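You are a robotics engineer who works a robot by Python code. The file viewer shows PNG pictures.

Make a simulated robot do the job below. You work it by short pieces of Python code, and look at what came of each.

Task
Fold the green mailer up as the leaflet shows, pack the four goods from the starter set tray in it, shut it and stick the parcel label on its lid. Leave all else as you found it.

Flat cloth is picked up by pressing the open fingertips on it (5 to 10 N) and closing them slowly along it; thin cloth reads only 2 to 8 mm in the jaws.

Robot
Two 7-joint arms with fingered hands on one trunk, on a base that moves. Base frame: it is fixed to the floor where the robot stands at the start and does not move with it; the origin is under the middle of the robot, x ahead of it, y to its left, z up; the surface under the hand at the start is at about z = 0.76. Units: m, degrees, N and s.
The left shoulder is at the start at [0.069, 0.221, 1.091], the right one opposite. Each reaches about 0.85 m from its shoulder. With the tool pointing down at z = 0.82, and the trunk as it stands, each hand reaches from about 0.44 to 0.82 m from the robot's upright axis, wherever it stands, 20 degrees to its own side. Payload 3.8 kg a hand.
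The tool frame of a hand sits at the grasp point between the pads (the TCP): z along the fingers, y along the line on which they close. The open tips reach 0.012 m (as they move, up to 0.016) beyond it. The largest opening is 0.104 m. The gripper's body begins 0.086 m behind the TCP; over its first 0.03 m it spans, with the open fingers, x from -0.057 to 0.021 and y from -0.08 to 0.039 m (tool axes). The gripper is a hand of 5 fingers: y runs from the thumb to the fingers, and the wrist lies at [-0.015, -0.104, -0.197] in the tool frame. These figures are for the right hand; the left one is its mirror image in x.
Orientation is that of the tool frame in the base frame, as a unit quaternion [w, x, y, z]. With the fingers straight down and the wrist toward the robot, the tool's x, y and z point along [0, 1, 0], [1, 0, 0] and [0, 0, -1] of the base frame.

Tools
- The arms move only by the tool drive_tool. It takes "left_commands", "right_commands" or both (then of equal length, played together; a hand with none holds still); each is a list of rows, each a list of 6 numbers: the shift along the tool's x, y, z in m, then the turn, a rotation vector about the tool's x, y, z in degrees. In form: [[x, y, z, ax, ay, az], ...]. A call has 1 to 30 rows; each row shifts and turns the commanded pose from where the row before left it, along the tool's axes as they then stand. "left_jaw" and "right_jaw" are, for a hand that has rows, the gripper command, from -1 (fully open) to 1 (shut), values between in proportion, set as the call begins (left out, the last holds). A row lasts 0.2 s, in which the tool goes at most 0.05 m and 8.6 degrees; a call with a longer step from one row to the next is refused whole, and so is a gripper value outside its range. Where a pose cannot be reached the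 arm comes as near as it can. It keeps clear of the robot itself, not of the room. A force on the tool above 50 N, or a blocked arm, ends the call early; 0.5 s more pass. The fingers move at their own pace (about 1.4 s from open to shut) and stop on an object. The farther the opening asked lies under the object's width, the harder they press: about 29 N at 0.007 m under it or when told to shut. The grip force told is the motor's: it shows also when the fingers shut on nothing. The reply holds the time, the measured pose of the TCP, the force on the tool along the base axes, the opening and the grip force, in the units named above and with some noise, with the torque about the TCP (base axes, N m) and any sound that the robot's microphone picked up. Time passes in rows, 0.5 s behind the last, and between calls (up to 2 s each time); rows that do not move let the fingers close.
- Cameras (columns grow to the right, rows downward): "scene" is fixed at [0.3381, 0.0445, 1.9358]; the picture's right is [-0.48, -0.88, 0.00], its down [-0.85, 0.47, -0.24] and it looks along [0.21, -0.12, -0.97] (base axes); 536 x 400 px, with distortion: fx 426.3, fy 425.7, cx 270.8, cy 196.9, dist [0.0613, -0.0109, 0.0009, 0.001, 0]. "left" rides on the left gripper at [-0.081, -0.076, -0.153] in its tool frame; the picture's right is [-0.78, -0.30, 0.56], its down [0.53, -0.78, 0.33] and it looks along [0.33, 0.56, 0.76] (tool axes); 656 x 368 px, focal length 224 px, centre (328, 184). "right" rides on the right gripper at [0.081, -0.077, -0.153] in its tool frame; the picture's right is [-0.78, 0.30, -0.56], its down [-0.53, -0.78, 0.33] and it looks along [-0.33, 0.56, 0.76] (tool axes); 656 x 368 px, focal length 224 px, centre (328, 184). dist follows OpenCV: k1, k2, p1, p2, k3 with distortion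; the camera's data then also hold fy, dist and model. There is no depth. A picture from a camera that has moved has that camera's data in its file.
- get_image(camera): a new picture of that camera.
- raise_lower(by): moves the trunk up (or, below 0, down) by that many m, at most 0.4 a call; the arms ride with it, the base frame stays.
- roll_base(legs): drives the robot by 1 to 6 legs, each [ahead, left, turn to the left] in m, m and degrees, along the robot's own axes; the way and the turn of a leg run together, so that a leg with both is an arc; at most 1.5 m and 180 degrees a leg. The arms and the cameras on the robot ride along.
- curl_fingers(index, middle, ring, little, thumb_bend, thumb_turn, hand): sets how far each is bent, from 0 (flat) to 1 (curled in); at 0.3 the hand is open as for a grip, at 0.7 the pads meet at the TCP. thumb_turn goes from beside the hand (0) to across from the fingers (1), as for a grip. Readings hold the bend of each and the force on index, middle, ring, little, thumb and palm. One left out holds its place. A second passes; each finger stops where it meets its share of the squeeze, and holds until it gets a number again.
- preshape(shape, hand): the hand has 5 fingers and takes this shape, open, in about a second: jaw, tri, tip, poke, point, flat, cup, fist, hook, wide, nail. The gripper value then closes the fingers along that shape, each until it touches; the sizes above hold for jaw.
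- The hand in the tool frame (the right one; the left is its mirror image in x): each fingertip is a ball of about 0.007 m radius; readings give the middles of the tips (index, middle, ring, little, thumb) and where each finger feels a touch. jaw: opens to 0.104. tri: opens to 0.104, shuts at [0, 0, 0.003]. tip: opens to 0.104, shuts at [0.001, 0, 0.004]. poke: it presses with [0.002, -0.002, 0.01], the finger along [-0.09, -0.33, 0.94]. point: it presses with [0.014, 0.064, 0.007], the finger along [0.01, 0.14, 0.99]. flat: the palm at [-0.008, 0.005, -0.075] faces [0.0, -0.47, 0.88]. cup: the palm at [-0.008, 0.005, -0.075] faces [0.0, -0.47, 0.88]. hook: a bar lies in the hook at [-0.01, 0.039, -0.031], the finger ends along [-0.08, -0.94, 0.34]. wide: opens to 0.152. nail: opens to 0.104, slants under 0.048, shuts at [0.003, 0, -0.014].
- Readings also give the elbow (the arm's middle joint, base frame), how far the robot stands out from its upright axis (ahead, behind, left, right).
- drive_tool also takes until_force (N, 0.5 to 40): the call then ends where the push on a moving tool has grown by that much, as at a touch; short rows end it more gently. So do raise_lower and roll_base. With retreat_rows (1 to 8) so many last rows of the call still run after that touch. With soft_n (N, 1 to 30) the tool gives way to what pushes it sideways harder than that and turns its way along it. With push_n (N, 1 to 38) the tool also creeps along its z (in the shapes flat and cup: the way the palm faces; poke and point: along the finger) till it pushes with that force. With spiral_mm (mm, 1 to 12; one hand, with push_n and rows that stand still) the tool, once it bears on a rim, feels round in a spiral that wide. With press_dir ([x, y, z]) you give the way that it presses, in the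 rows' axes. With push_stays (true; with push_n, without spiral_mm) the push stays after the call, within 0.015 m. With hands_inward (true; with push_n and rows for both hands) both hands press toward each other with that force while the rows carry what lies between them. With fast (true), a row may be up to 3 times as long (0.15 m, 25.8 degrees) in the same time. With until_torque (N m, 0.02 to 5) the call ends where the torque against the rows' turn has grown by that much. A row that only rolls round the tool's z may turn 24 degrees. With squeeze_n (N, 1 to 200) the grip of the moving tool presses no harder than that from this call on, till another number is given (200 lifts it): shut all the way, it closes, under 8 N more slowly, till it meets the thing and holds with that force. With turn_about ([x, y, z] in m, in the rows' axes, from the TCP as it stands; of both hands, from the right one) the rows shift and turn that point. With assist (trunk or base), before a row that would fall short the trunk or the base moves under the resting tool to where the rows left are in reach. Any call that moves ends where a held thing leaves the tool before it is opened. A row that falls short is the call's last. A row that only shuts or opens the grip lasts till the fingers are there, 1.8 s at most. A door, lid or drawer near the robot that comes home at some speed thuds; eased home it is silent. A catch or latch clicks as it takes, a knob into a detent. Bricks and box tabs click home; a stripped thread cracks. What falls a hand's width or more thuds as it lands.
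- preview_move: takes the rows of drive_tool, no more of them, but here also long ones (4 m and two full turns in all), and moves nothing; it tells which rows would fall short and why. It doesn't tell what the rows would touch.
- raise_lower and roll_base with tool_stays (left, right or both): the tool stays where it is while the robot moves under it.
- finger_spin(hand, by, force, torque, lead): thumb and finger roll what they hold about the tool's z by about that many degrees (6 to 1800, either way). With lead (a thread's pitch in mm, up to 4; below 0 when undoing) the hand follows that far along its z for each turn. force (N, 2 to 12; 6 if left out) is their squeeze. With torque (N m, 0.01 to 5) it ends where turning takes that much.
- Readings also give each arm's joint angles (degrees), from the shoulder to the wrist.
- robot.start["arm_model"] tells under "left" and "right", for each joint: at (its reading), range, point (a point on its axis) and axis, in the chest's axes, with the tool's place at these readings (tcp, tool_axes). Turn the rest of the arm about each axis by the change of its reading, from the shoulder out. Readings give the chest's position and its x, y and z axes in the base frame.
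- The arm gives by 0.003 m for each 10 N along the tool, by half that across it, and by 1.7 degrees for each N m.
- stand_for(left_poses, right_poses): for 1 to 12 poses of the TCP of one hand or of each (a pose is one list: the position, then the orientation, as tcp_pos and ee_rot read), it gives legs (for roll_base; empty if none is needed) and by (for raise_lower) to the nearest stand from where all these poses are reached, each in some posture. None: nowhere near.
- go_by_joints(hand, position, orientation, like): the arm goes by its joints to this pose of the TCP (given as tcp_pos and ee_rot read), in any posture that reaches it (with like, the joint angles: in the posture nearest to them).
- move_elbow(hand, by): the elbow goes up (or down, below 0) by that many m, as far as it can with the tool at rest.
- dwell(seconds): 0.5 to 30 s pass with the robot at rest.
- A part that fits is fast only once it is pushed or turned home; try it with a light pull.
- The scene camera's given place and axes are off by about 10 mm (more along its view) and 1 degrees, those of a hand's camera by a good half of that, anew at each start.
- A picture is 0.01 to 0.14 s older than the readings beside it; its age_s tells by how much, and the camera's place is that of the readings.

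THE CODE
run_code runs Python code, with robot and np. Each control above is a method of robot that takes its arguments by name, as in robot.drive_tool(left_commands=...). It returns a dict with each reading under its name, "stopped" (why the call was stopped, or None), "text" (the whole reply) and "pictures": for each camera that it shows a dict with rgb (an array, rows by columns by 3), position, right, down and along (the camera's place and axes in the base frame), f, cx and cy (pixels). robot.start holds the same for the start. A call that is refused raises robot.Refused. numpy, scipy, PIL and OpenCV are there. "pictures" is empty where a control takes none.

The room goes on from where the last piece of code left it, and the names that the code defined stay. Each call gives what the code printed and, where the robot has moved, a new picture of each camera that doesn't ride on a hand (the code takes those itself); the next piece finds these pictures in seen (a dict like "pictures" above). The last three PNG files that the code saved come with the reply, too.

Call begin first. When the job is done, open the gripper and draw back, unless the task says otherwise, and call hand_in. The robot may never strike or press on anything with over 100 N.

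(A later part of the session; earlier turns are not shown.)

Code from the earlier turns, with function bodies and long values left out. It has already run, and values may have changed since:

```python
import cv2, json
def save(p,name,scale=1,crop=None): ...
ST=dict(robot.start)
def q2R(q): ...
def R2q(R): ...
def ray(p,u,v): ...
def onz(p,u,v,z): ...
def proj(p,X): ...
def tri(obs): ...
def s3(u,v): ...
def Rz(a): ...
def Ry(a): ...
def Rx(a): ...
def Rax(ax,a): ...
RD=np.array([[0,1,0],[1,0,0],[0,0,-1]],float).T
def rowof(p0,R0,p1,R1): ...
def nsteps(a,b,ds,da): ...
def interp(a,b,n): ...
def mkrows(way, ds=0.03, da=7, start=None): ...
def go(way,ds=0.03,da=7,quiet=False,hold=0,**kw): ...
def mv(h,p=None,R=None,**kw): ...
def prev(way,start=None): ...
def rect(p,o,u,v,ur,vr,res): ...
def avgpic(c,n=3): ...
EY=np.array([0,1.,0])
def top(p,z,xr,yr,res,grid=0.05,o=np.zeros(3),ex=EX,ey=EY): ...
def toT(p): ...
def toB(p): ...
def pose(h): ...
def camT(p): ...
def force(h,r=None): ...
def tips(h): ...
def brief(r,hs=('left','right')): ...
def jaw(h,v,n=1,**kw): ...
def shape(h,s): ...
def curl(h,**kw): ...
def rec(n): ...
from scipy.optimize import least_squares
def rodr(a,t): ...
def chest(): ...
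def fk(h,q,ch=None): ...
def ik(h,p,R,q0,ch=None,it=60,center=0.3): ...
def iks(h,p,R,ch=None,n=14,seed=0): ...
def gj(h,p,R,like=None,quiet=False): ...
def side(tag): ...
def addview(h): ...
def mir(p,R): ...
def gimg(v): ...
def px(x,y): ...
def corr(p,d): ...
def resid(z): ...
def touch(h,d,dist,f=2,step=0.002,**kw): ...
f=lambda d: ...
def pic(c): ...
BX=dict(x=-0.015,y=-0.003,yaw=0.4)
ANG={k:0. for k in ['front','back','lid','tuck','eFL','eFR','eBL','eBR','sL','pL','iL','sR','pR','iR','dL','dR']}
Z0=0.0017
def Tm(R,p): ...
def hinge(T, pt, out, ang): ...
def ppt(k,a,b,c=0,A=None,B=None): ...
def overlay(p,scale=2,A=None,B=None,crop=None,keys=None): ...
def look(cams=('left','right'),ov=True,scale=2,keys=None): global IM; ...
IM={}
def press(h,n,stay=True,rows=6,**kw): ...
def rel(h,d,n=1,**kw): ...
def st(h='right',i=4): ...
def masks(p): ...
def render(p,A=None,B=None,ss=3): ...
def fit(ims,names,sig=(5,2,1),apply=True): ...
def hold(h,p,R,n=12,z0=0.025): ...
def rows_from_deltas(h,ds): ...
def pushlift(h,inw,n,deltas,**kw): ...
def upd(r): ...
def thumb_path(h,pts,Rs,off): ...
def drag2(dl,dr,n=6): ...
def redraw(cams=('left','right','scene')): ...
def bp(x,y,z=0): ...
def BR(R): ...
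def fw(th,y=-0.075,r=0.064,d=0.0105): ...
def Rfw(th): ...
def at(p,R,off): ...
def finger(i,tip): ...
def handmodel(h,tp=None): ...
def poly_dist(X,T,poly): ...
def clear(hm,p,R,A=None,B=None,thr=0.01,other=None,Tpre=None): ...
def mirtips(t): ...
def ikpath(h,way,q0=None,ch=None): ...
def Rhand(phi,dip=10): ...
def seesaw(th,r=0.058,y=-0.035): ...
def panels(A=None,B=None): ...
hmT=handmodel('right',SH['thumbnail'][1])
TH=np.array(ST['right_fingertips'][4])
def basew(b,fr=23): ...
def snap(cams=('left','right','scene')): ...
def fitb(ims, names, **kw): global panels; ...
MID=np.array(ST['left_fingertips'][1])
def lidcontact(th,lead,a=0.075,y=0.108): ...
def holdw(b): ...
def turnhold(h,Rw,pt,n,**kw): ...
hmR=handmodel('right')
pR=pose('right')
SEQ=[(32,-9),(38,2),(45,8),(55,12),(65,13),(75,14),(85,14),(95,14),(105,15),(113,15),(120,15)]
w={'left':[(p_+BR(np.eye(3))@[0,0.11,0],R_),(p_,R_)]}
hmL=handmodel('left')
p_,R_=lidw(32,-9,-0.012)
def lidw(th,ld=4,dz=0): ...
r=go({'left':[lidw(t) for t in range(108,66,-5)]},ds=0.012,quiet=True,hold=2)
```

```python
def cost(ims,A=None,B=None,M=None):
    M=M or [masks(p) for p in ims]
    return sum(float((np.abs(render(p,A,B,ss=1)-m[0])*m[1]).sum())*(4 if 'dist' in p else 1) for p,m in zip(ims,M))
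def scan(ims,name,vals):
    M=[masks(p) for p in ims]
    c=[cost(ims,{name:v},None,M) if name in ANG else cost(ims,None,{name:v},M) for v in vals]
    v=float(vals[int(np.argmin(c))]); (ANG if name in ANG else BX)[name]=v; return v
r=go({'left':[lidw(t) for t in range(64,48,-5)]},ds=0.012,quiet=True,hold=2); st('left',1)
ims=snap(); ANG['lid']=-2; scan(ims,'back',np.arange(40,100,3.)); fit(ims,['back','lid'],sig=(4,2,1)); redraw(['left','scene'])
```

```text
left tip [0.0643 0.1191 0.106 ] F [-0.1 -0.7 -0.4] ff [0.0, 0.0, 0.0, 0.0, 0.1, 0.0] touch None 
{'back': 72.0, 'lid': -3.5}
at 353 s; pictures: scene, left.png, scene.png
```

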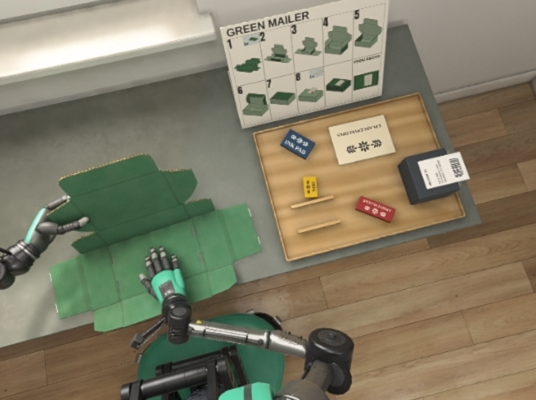

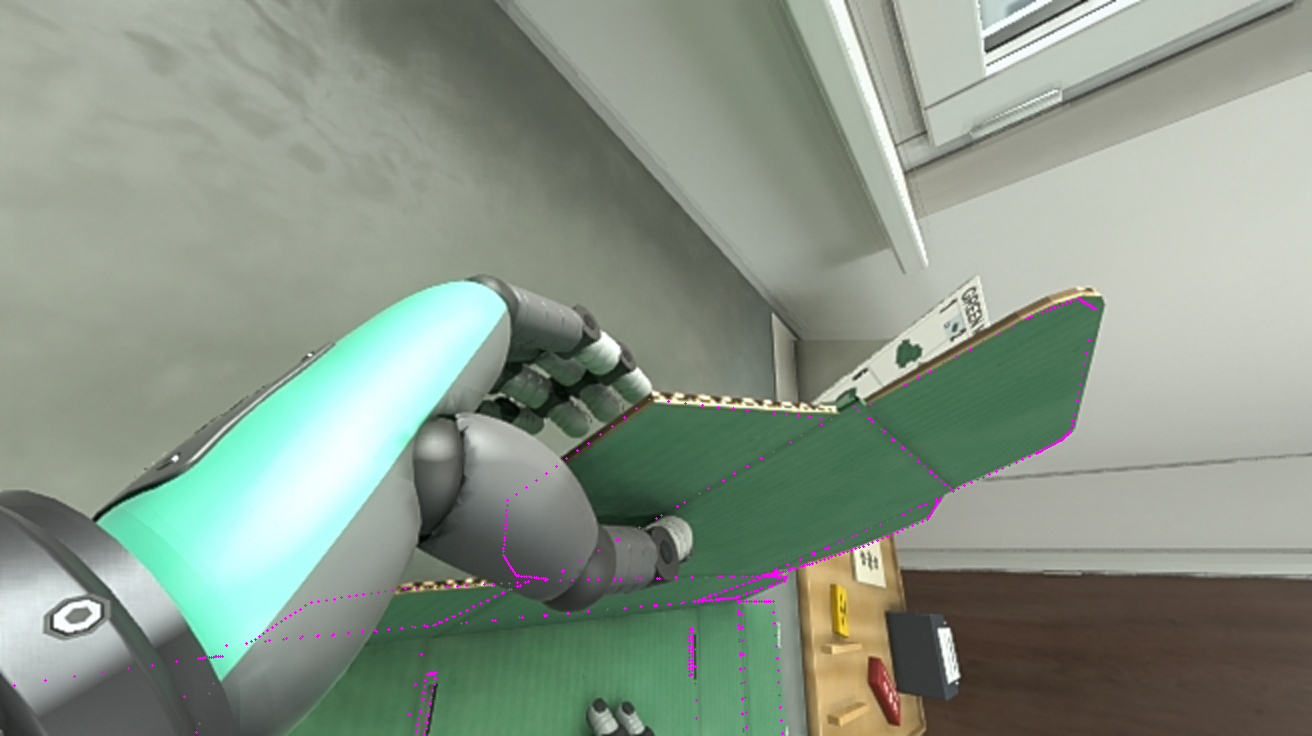

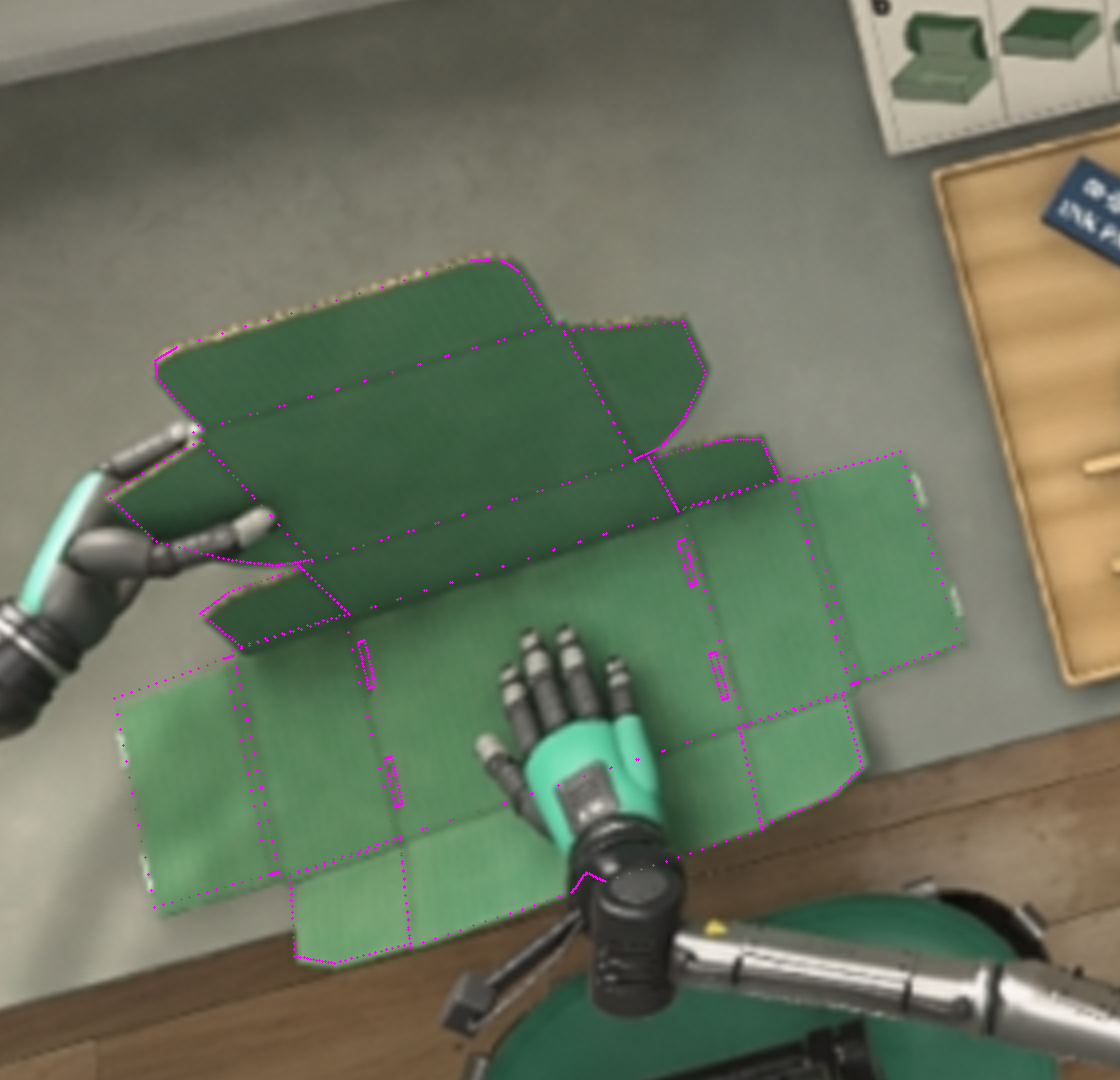

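```python
pR=pose('right'); hmR=handmodel('right')
def lidw(th,ld=3,dz=0):
    phi=np.interp(th+ld,[23,140],[48,128]); return at(lidcontact(th,ld,a=0.065)+[0,0,dz],Rhand(phi,4),MID)
for th in (125,130,135,140):
    print(th,[c for c in clear(hmL,*lidw(th),A={'back':th,'lid':3},thr=0.01,other=(hmR,*pR)) if c[1] not in('dL','lid')],[c for c in clear(hmR,*pR,A={'back':th,'lid':3},thr=0.03) if c[1] not in ('base','table','front')])
r=prev({'left':[lidw(t) for t in range(60,136,15)]})
```

```text
125 [] []
130 [(3, 'table', 'wrist')] [(30, 'back', 'middletip')]
135 [(-11, 'table', 'wrist')] [(10, 'tuck', 'wrist'), (24, 'lid', 'palm'), (26, 'back', 'middletip'), (27, 'lid', 'little'), (27, 'lid', 'ring'), (28, 'back', 'middle'), (28, 'back', 'ring'), (28, 'back', 'ringtip'), (29, 'lid', 'middle'), (29, 'lid', 'ringtip'), (30, 'lid', 'middletip')]
140 [(-11, 'table', 'wrist')] [(-12, 'tuck', 'wrist'), (11, 'lid', 'palm'), (14, 'lid', 'little'), (14, 'lid', 'wrist'), (16, 'lid', 'ring'), (19, 'lid', 'middle'), (21, 'back', 'ring'), (21, 'tuck', 'palm'), (22, 'back', 'middle'), (22, 'back', 'middletip'), (22, 'back', 'ringtip'), (23, 'lid', 'ringtip'), (24, 'lid', 'index'), (24, 'lid', 'middletip'), (28, 'back', 'index'), (28, 'back', 'indextip'), (28, 'lid', 'indextip'), (29, 'tuck', 'cam')]
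every row is in reach
left fingertips at the last pose, as now bent (base frame): [[0.574, 0.372, 0.879], [0.584, 0.371, 0.866], [0.595, 0.374, 0.852], [0.61, 0.384, 0.845], [0.527, 0.385, 0.836]]
at 353 s; pictures: scene
```

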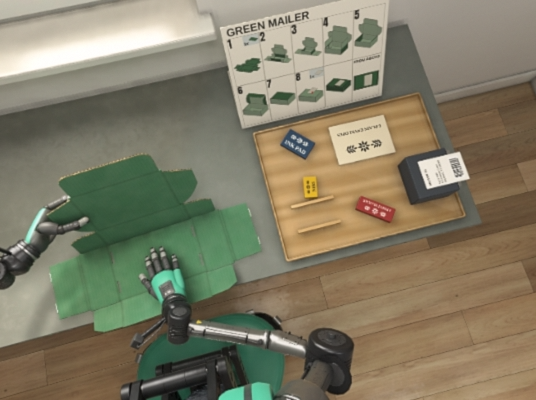

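```python
def lidw(th,ld=3,dz=0):
    phi=np.interp(th+ld,[23,115,140],[48,108,114]); return at(lidcontact(th,ld,a=0.065)+[0,0,dz],Rhand(phi,np.interp(th,[90,130],[4,16])),MID)
for th in (115,125,134):
    print(th,clear(hmL,*lidw(th),A={'back':th,'lid':3},thr=0.004,other=(hmR,*pR)), (hmL[0]@lidw(th)[1].T+lidw(th)[0])[hmL[2]=='wrist'][:,2].min())
w={'left':[lidw(t) for t in range(55,131,5)]+[lidw(132)]}
r=prev({'left':w['left'][::3]+w['left'][-1:]}); assert 'every row is in reach' in r['text']
r=go(w,ds=0.014,quiet=True,hold=3); st('left',1); brief(r,['right'])
ims=snap(); ANG['lid']=3; scan(ims,'back',np.arange(115,145,3.)); fit(ims,['back','lid'],sig=(4,2,1)); redraw(['scene'])
r=go({'left':[lidw(t) for t in range(128,72,-5)]},ds=0.014,quiet=True,hold=2); st('left',1)
ims=snap(); ANG['lid']=-2; scan(ims,'back',np.arange(70,110,3.)); fit(ims,['x','y','yaw','back','lid'],sig=(4,2,1)); redraw(['left','right'])
```

```text
115 [(-5, 'dL', 'little'), (-5, 'dL', 'littletip'), (-1, 'dL', 'ringtip'), (1, 'dL', 'middletip'), (1, 'lid', 'middletip'), (3, 'dL', 'indextip'), (3, 'lid', 'indextip'), (4, 'lid', 'ringtip')] 0.12482245790517271
125 [(-6, 'dL', 'little'), (-6, 'dL', 'littletip'), (-3, 'dL', 'ringtip'), (1, 'dL', 'middletip'), (1, 'lid', 'middletip'), (3, 'lid', 'ringtip')] 0.11904095446882863
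134 [(-7, 'dL', 'little'), (-7, 'dL', 'littletip'), (-4, 'dL', 'ringtip'), (1, 'dL', 'middletip'), (1, 'lid', 'middletip'), (3, 'lid', 'ringtip')] 0.10658475452304873
every row is in reach
left fingertips at the last pose, as now bent (base frame): [[0.583, 0.367, 0.885], [0.59, 0.37, 0.87], [0.598, 0.377, 0.856], [0.611, 0.389, 0.849], [0.528, 0.387, 0.856]]
left tip [-0.1186  0.1055  0.1101] F [ 1.  -0.9  1.6] ff [0.0, 0.1, 1.8, 0.0, 0.0, 0.0] touch [None, None, [0.029, 0.0295, 0.0014], None, None] 
right p [-0.1806 -0.0172 -0.0178] F [ 1.7 -0.1 19.4] w 0.0391 g 8.8 ff [5.4, 11.3, 0.2, 1.7, 0.0, 0.0] j [16, 33, -66, 114, -7, -65, 58]
{'back': 135.0, 'lid': -1.5}
left tip [0.0166 0.1161 0.135 ] F [-0.5  1.3  0. ] ff [0.0, 0.0, 0.0, 0.0, 0.1, 0.0] touch None 
{'x': -0.0985, 'y': -0.0023, 'yaw': 4.4, 'back': 93.5, 'lid': -3.9}
at 360 s; pictures: scene, scene.png, left.png, right.png
```

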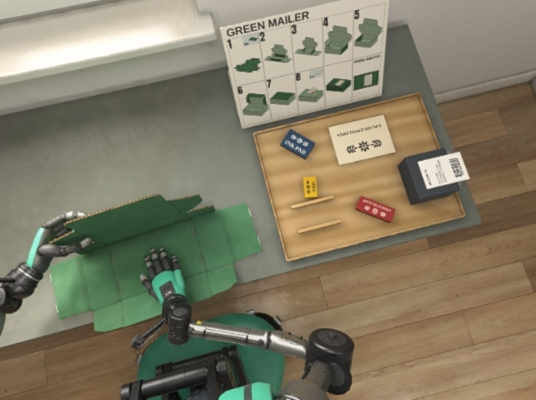

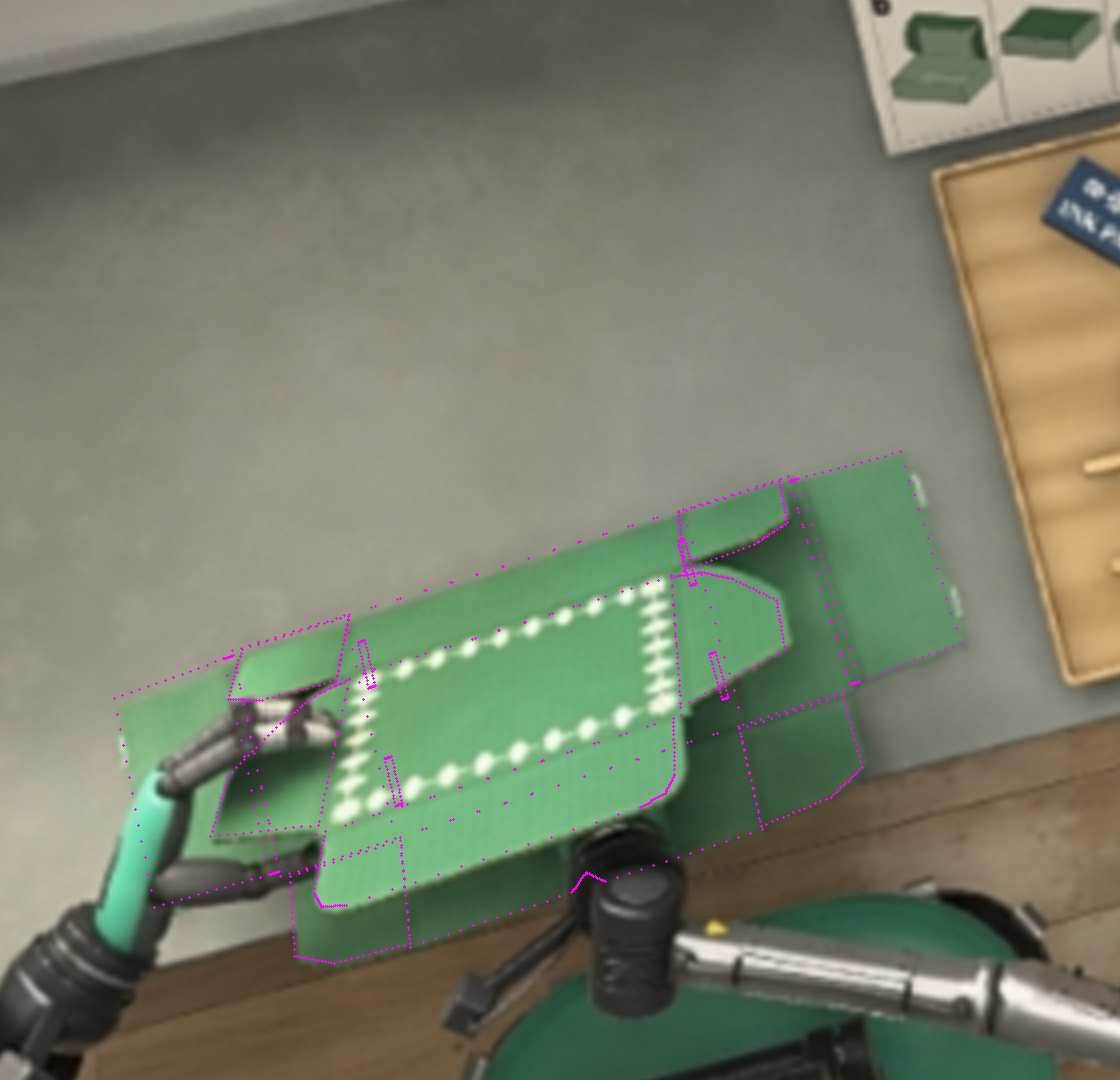

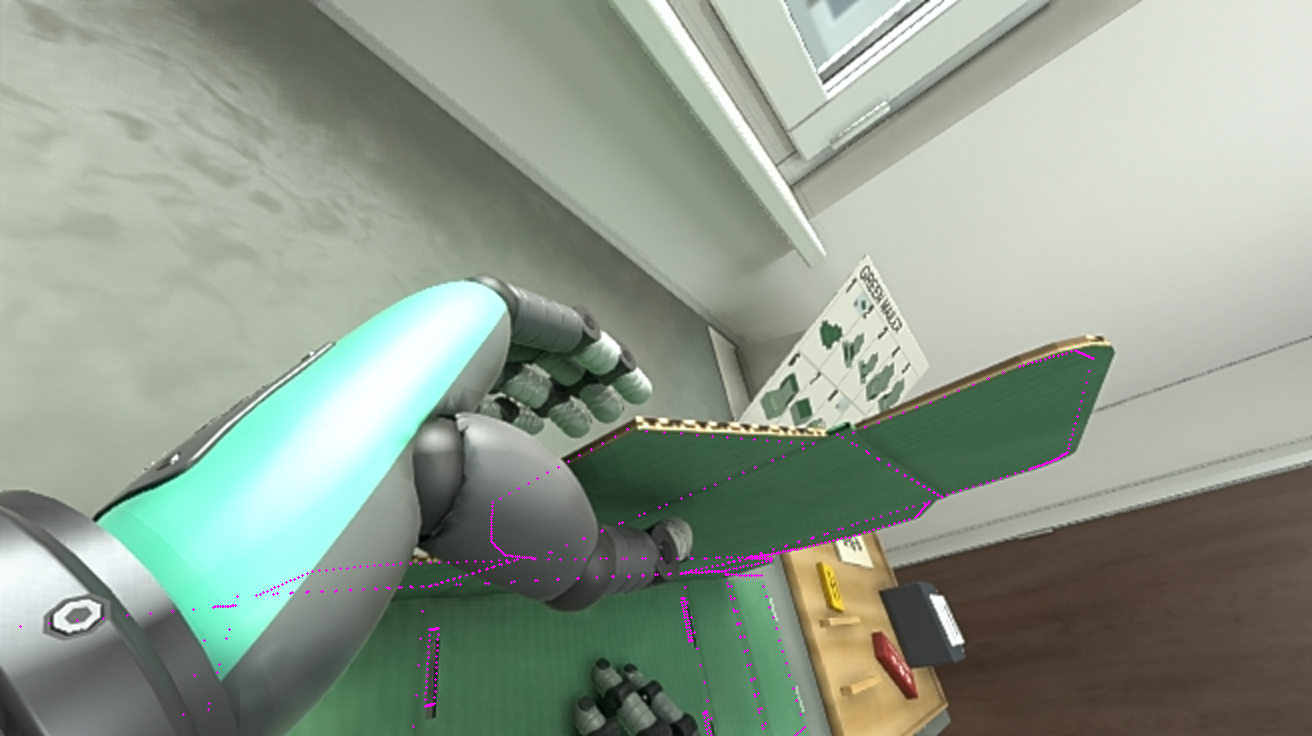

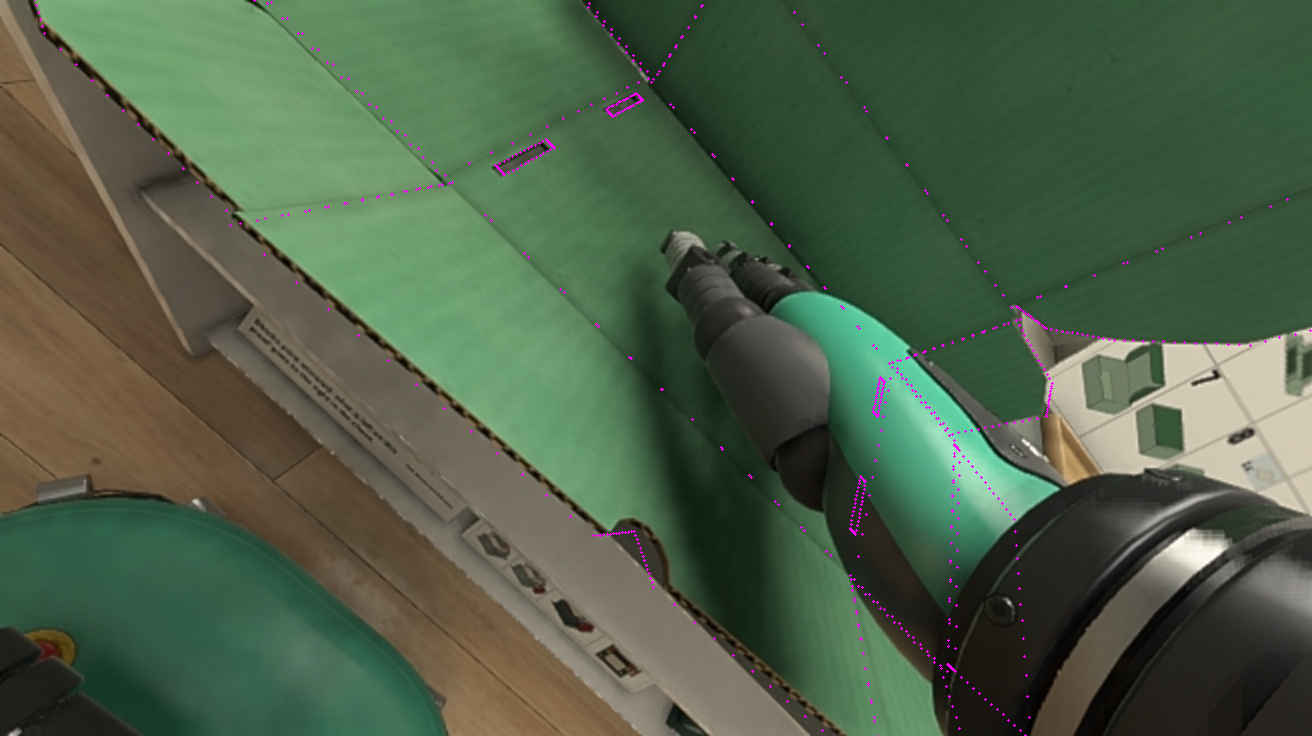

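```python
p_,R_=pose('left')
go({'left':[(p_+BR(np.eye(3))@[0,0.13,0],None)]},ds=0.02,quiet=True)
go({'right':[(pose('right')[0]+[0,0,0.04],None),(bp(-0.14,-0.09,0.085),BR(RD))]},ds=0.02,quiet=True)
RH90=BR(Rz(-85)@RD)
w={'left':[(bp(0.03,0.26,0.16),None),(bp(-0.01,0.2,0.13),RH90),(bp(0.0,0.04,0.05),RH90)]}
r=prev(w); assert 'every row is in reach' in r['text']
go({'left':w['left'][:2]},quiet=True); shape('left','jaw'); jaw('left',-0.8)
hmL=handmodel('left'); hl=(bp(0.0,0.04,0.013),RH90)
print(clear(hmL,*hl,A={'front':132},thr=0.02))
def Rfw(th):
    s=np.clip(th/110,0,1); return BR(Rz(-5)@Ry(-12*(1-s))@RD)
def fw(th,y=-0.075,r=0.064,d=0.0105):
    t=np.radians(th); return bp(-0.077-r*np.cos(t)-d*np.sin(t),y,Z0+r*np.sin(t)-d*np.cos(t))
for th in (15,60,100,134): print(th,clear(hmT,*at(fw(th),Rfw(th),TH),A={'front':th},thr=0.012,other=(hmL,*hl)))
shape('right','nail'); jaw('right',0.3); curl('right',index=0.97); TH=np.array(ST['right_fingertips'][4])
fit(snap(),['x','y','yaw','back','lid','front'],sig=(4,2,1)); redraw()
```

```text
every row is in reach
left fingertips at the last pose, as now bent (base frame): [[0.576, 0.27, 0.807], [0.593, 0.269, 0.807], [0.61, 0.267, 0.811], [0.623, 0.26, 0.823], [0.588, 0.334, 0.808]]
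[(-3, 'base', 'thumbtip'), (-2, 'base', 'indextip'), (-1, 'table', 'indextip'), (-1, 'table', 'thumbtip'), (0, 'base', 'middletip'), (1, 'table', 'middletip'), (3, 'base', 'ringtip'), (5, 'table', 'ringtip'), (6, 'front', 'thumb'), (13, 'lid', 'palm'), (14, 'base', 'index'), (15, 'front', 'index'), (16, 'table', 'index'), (17, 'base', 'middle'), (17, 'lid', 'little'), (18, 'back', 'little'), (18, 'base', 'thumb'), (18, 'table', 'middle'), (19, 'table', 'thumb'), (20, 'back', 'littletip'), (20, 'base', 'littletip')]
15 [(-2, 'table', 'thumbtip'), (1, 'front', 'thumbtip'), (5, 'front', 'index'), (5, 'front', 'indextip'), (10, 'front', 'thumb'), (11, 'front', 'middle'), (11, 'front', 'middletip')]
60 [(1, 'front', 'thumbtip'), (10, 'front', 'indextip')]
100 [(1, 'front', 'thumbtip'), (8, 'front', 'indextip'), (12, 'front', 'ring'), (12, 'front', 'ringtip')]
134 [(1, 'front', 'thumbtip'), (12, 'front', 'indextip')]
{'x': -0.1058, 'y': -0.0015, 'yaw': 4.9, 'back': 92.4, 'lid': -5.4, 'front': 23.8}
at 376 s; pictures: scene, left.png, right.png, scene.png
```

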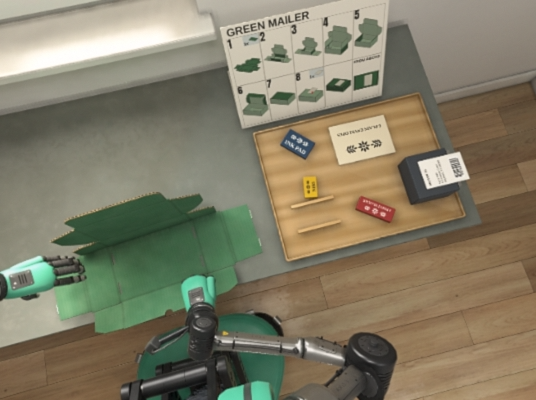

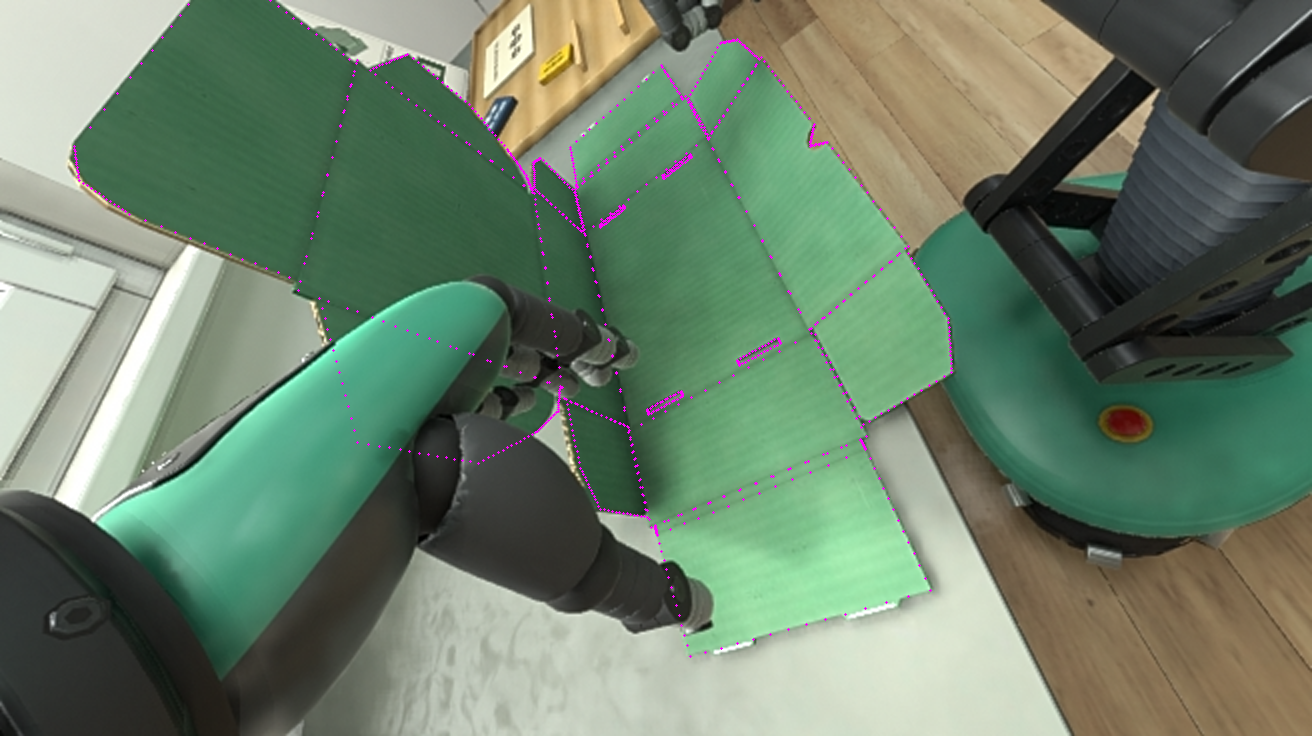

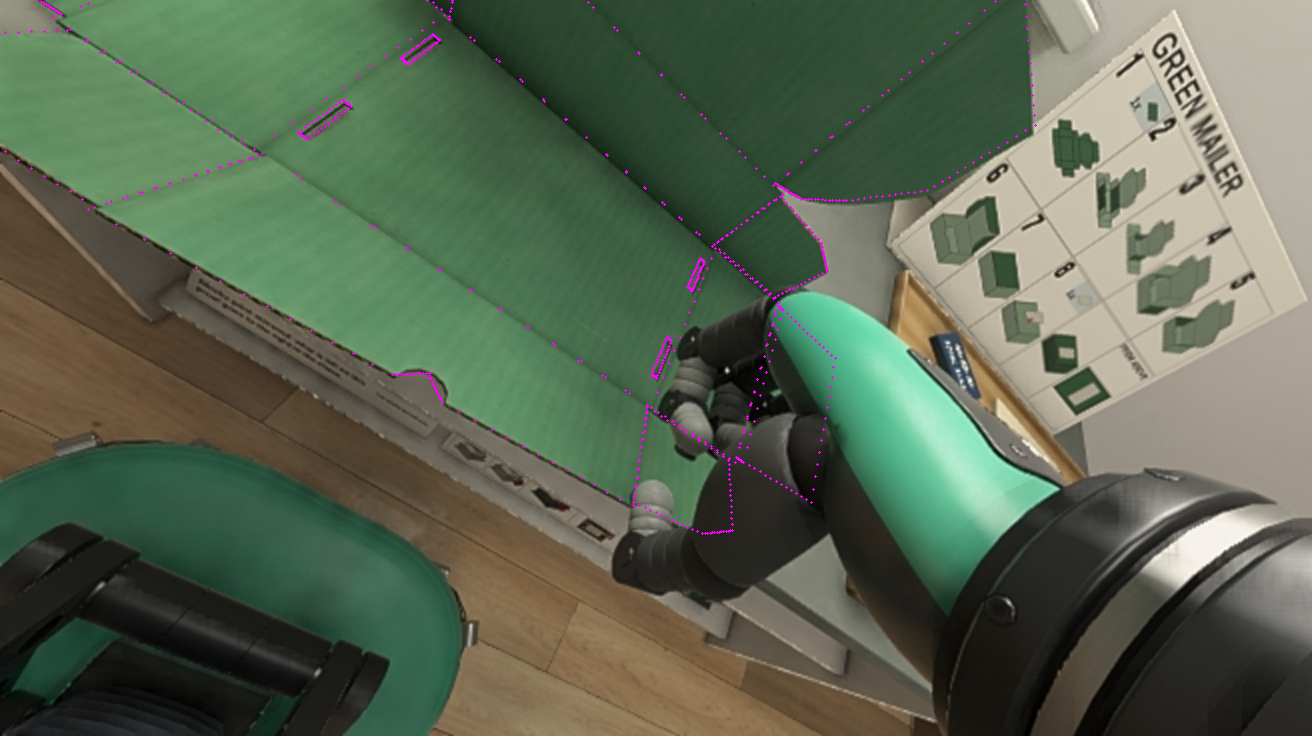

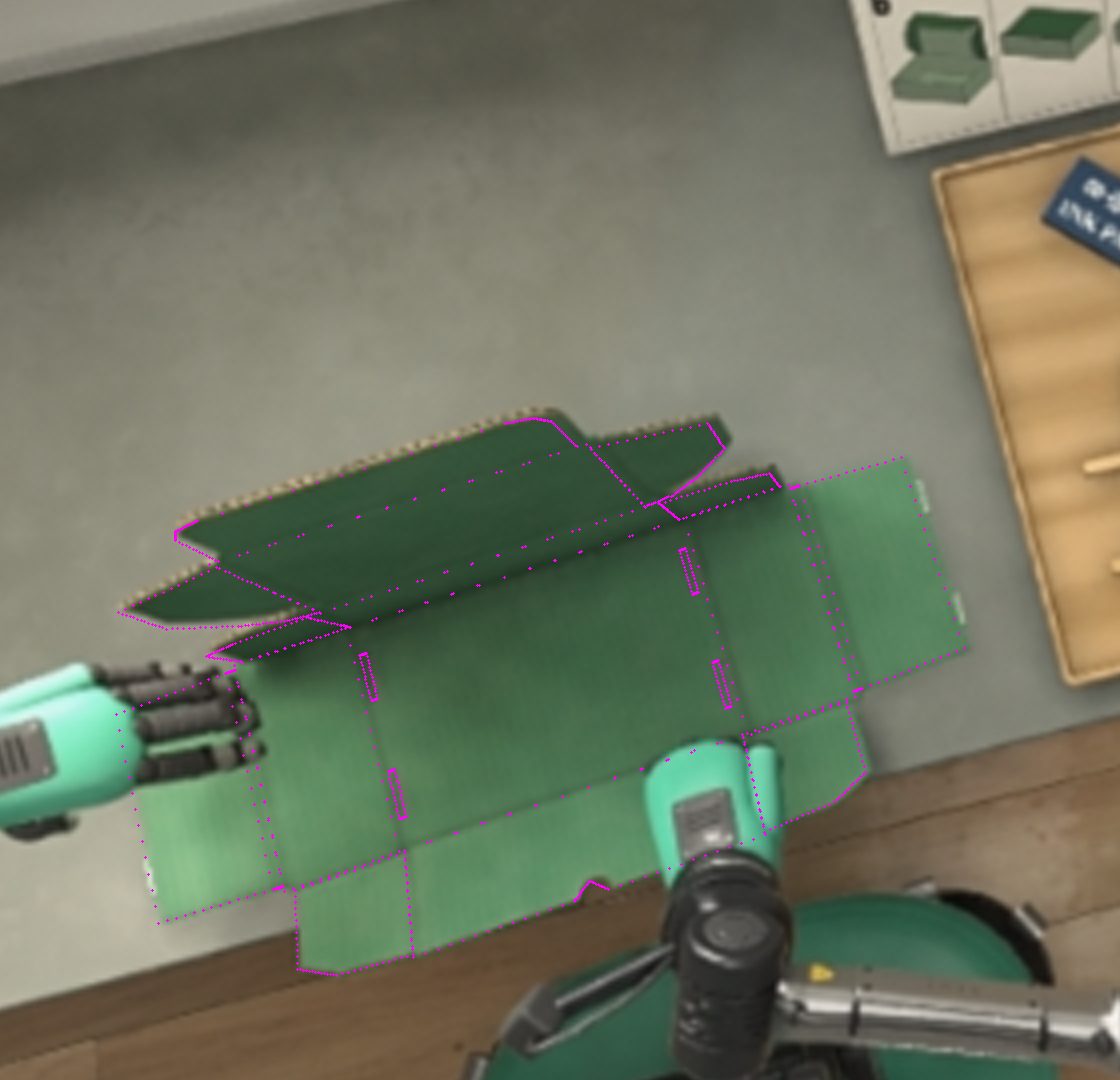

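```python
curl('right',index=0.97); TH=np.array(ST['right_fingertips'][4]); print(ST['right_fingertips'])
RH90=BR(Rz(-87)@RD)
def balance(h,n,it=3):
    for i in range(it):
        ff=np.array(ST[h+'_finger forces']); share=ff[4]/max(ff[:5].sum(),1e-3)
        if abs(share-0.5)<0.13: break
        p,R=pose(h); r=turnhold(h,Rax(R[:,0],np.clip((share-0.5)*-3.5,-1.5,1.5)),p,n)
        print('  bal',ST[h+'_finger forces'])
go({'left':[(bp(0.0,0.04,0.10),RH90)]},quiet=True)
hold('left',bp(0.002,0.04),RH90,22); balance('left',22)
p_,R_=at(fw(19),Rfw(19),TH)
w={'right':[(p_+[-0.03,0,0.04],R_),(p_+[-0.03,0,-0.003],R_),(p_+[0,0,-0.001],R_)]}
arc=[at(fw(t),Rfw(t),TH) for t in np.arange(24,133,6)]
r=prev({'right':w['right']+arc[::3]}); assert 'every row is in reach' in r['text']
go(w,ds=0.012,quiet=True); st()
r=go({'right':arc[:12]},hold=2,quiet=True); st(); brief(r,['left'])
ANG['front']=90
fit(snap(),['x','y','yaw','front'],sig=(4,2,1)); redraw()
```

```text
[[0.0059, -0.0098, -0.0533], [-0.0087, -0.004, -0.0473], [-0.0246, -0.0067, -0.0545], [-0.0361, -0.0079, -0.0616], [0.0022, -0.0259, -0.0156]]
left p [-0.1068  0.0358  0.0121] F [-4.4  3.9 22.7] w 0.0937 g 0.0 ff [0.0, 15.9, 0.0, 0.0, 6.7, 0.0] j [27, 30, -46, 94, 65, -62, -48]
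  bal [0.1, 17.1, 0.1, 0.0, 4.7, 0.0]
  bal [0.0, 22.0, 0.1, 0.1, 1.0, 0.1]
  bal [0.1, 23.5, 0.0, 0.0, 0.0, 0.0]
every row is in reach
right fingertips at the last pose, as now bent (base frame): [[0.538, 0.194, 0.854], [0.54, 0.178, 0.848], [0.533, 0.164, 0.856], [0.53, 0.153, 0.863], [0.522, 0.194, 0.816]]
right tip [-0.2394 -0.0902  0.0116] F [ 0.2 -0.   0. ] ff [0.1, 0.0, 0.1, 0.0, 0.0, 0.0] touch None 
right tip [-0.1881 -0.0851  0.0627] F [-3.1 -1.5 -1.9] ff [0.0, 0.0, 0.1, 0.0, 3.8, 0.0] touch [None, None, None, None, [0.002, -0.0206, -0.0154]] 
left p [-0.1066  0.0363  0.015 ] F [-0.   3.7 21. ] w 0.0937 g 0.0 ff [0.0, 21.0, 0.0, 0.0, 0.1, 0.0] j [28, 30, -47, 94, 63, -63, -46]
{'x': -0.1083, 'y': -0.0078, 'yaw': 6.2, 'front': 88.5}
at 394 s; pictures: scene, left.png, right.png, scene.png
```

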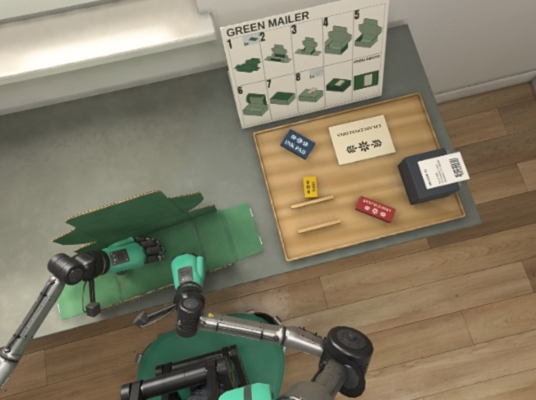

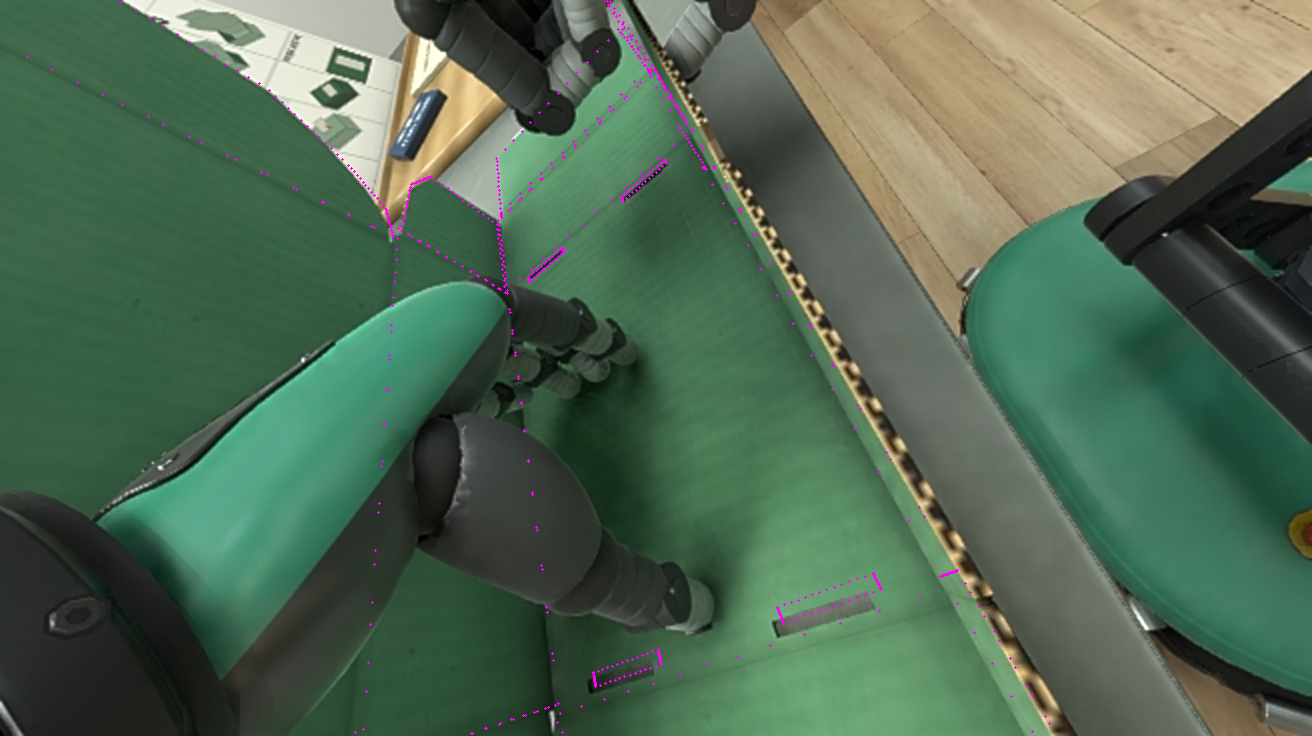

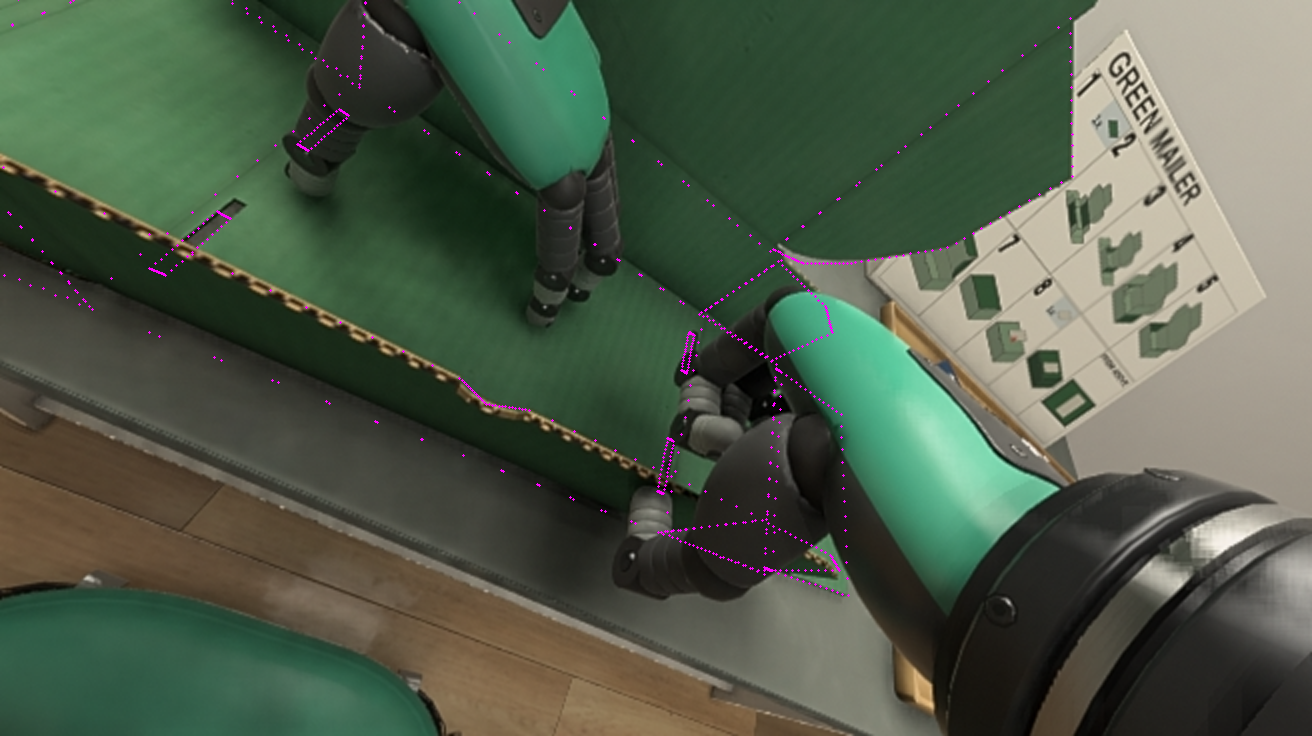

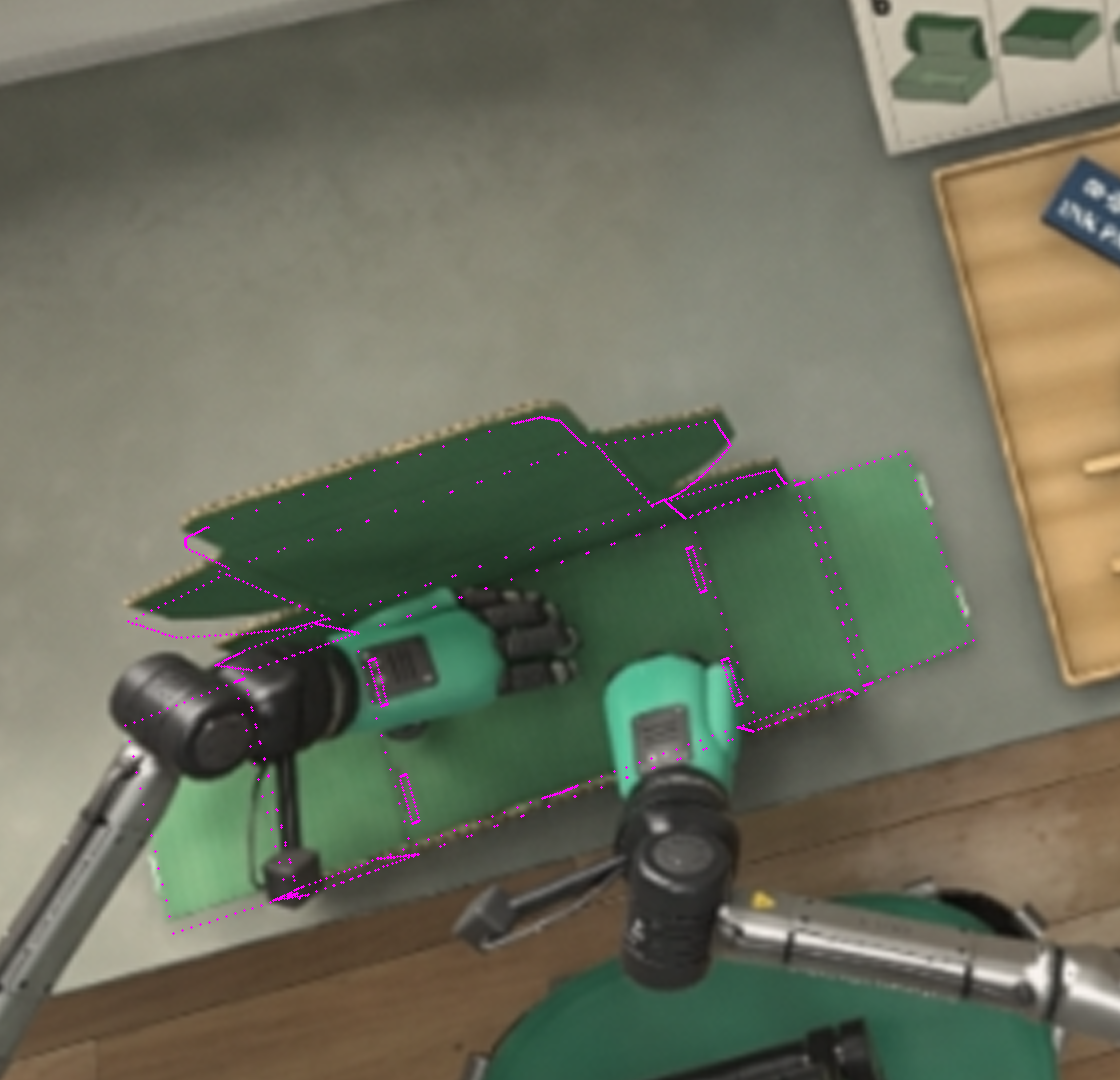

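```python
def render(p,A=None,B=None,ss=3):
    H,W=p['rgb'].shape[:2]; im=np.zeros((H*ss,W*ss),np.uint8); P=panels(A,B)
    for k in sorted(P,key=lambda k:0 if k in('base','sL','sR') and (k=='base') else (1 if k.startswith('slot') else 2)):
        T,poly=P[k]
        X=np.array([(T@np.array([a,b,0,1]))[:3] for a,b in poly])
        X=np.vstack([np.linspace(X[i],X[(i+1)%len(X)],9)[:-1] for i in range(len(X))])
        X=X[(X-p['position'])@p['along']>0.02]
        if len(X)<3: continue
        cv2.fillPoly(im,[np.round(np.clip((proj(p,X)+.5)*ss-.5,-2e4,2e4)*16).astype(np.int32)],0 if k.startswith('slot') else 255,cv2.LINE_8,4)
    return cv2.resize(im,(W,H),interpolation=cv2.INTER_AREA).astype(np.float32)/255
def balance(h,n,it=4):
    for i in range(it):
        ff=np.array(ST[h+'_finger forces']); share=ff[4]/max(ff[:5].sum(),1e-3)
        if abs(share-0.5)<0.13: break
        p,R=pose(h); r=turnhold(h,Rax(R[:,0],np.clip((share-0.5)*3.5,-1.5,1.5)),p,n)
        print('  bal',ST[h+'_finger forces'])
balance('left',22)
def ptfit(obs,names):
    # obs: (cam, u, v (in 2x picture), panel, a, b)
    x0=np.array([BX[n] if n in BX else ANG[n] for n in names],float)
    def un(x): return {n:v for n,v in zip(names,x) if n in ANG},{n:v for n,v in zip(names,x) if n in BX}
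    f=lambda x: np.ravel([proj(IM[c],ppt(k,a,b,0,*un(x)))[0]-((u+.5)/2-.5,(v+.5)/2-.5) for c,u,v,k,a,b in obs])
    s=least_squares(f,x0,x_scale=[0.001 if n in 'xyz' else 0.5 for n in names],diff_step=None); a,b=un(s.x); ANG.update(a); BX.update(b)
    print(dict(zip(names,s.x.round(4))),np.abs(s.fun).max().round(1))
BX.update(x=-0.103,y=-0.003,yaw=5.5); ANG['front']=87
fit(snap(),['x','y','yaw','front','back','lid'],sig=(3,2,1)); redraw()
```

```text
bal [0.0, 21.2, 0.1, 0.1, 1.9, 0.1]
  bal [0.0, 17.0, 0.1, 0.0, 6.1, 0.0]
  bal [0.1, 11.5, 0.0, 0.0, 10.0, 0.0]
{'x': -0.1048, 'y': -0.0054, 'yaw': 5.4, 'front': 86.6, 'back': 91.3, 'lid': -4.3}
at 399 s; pictures: scene, left.png, right.png, scene.png
```

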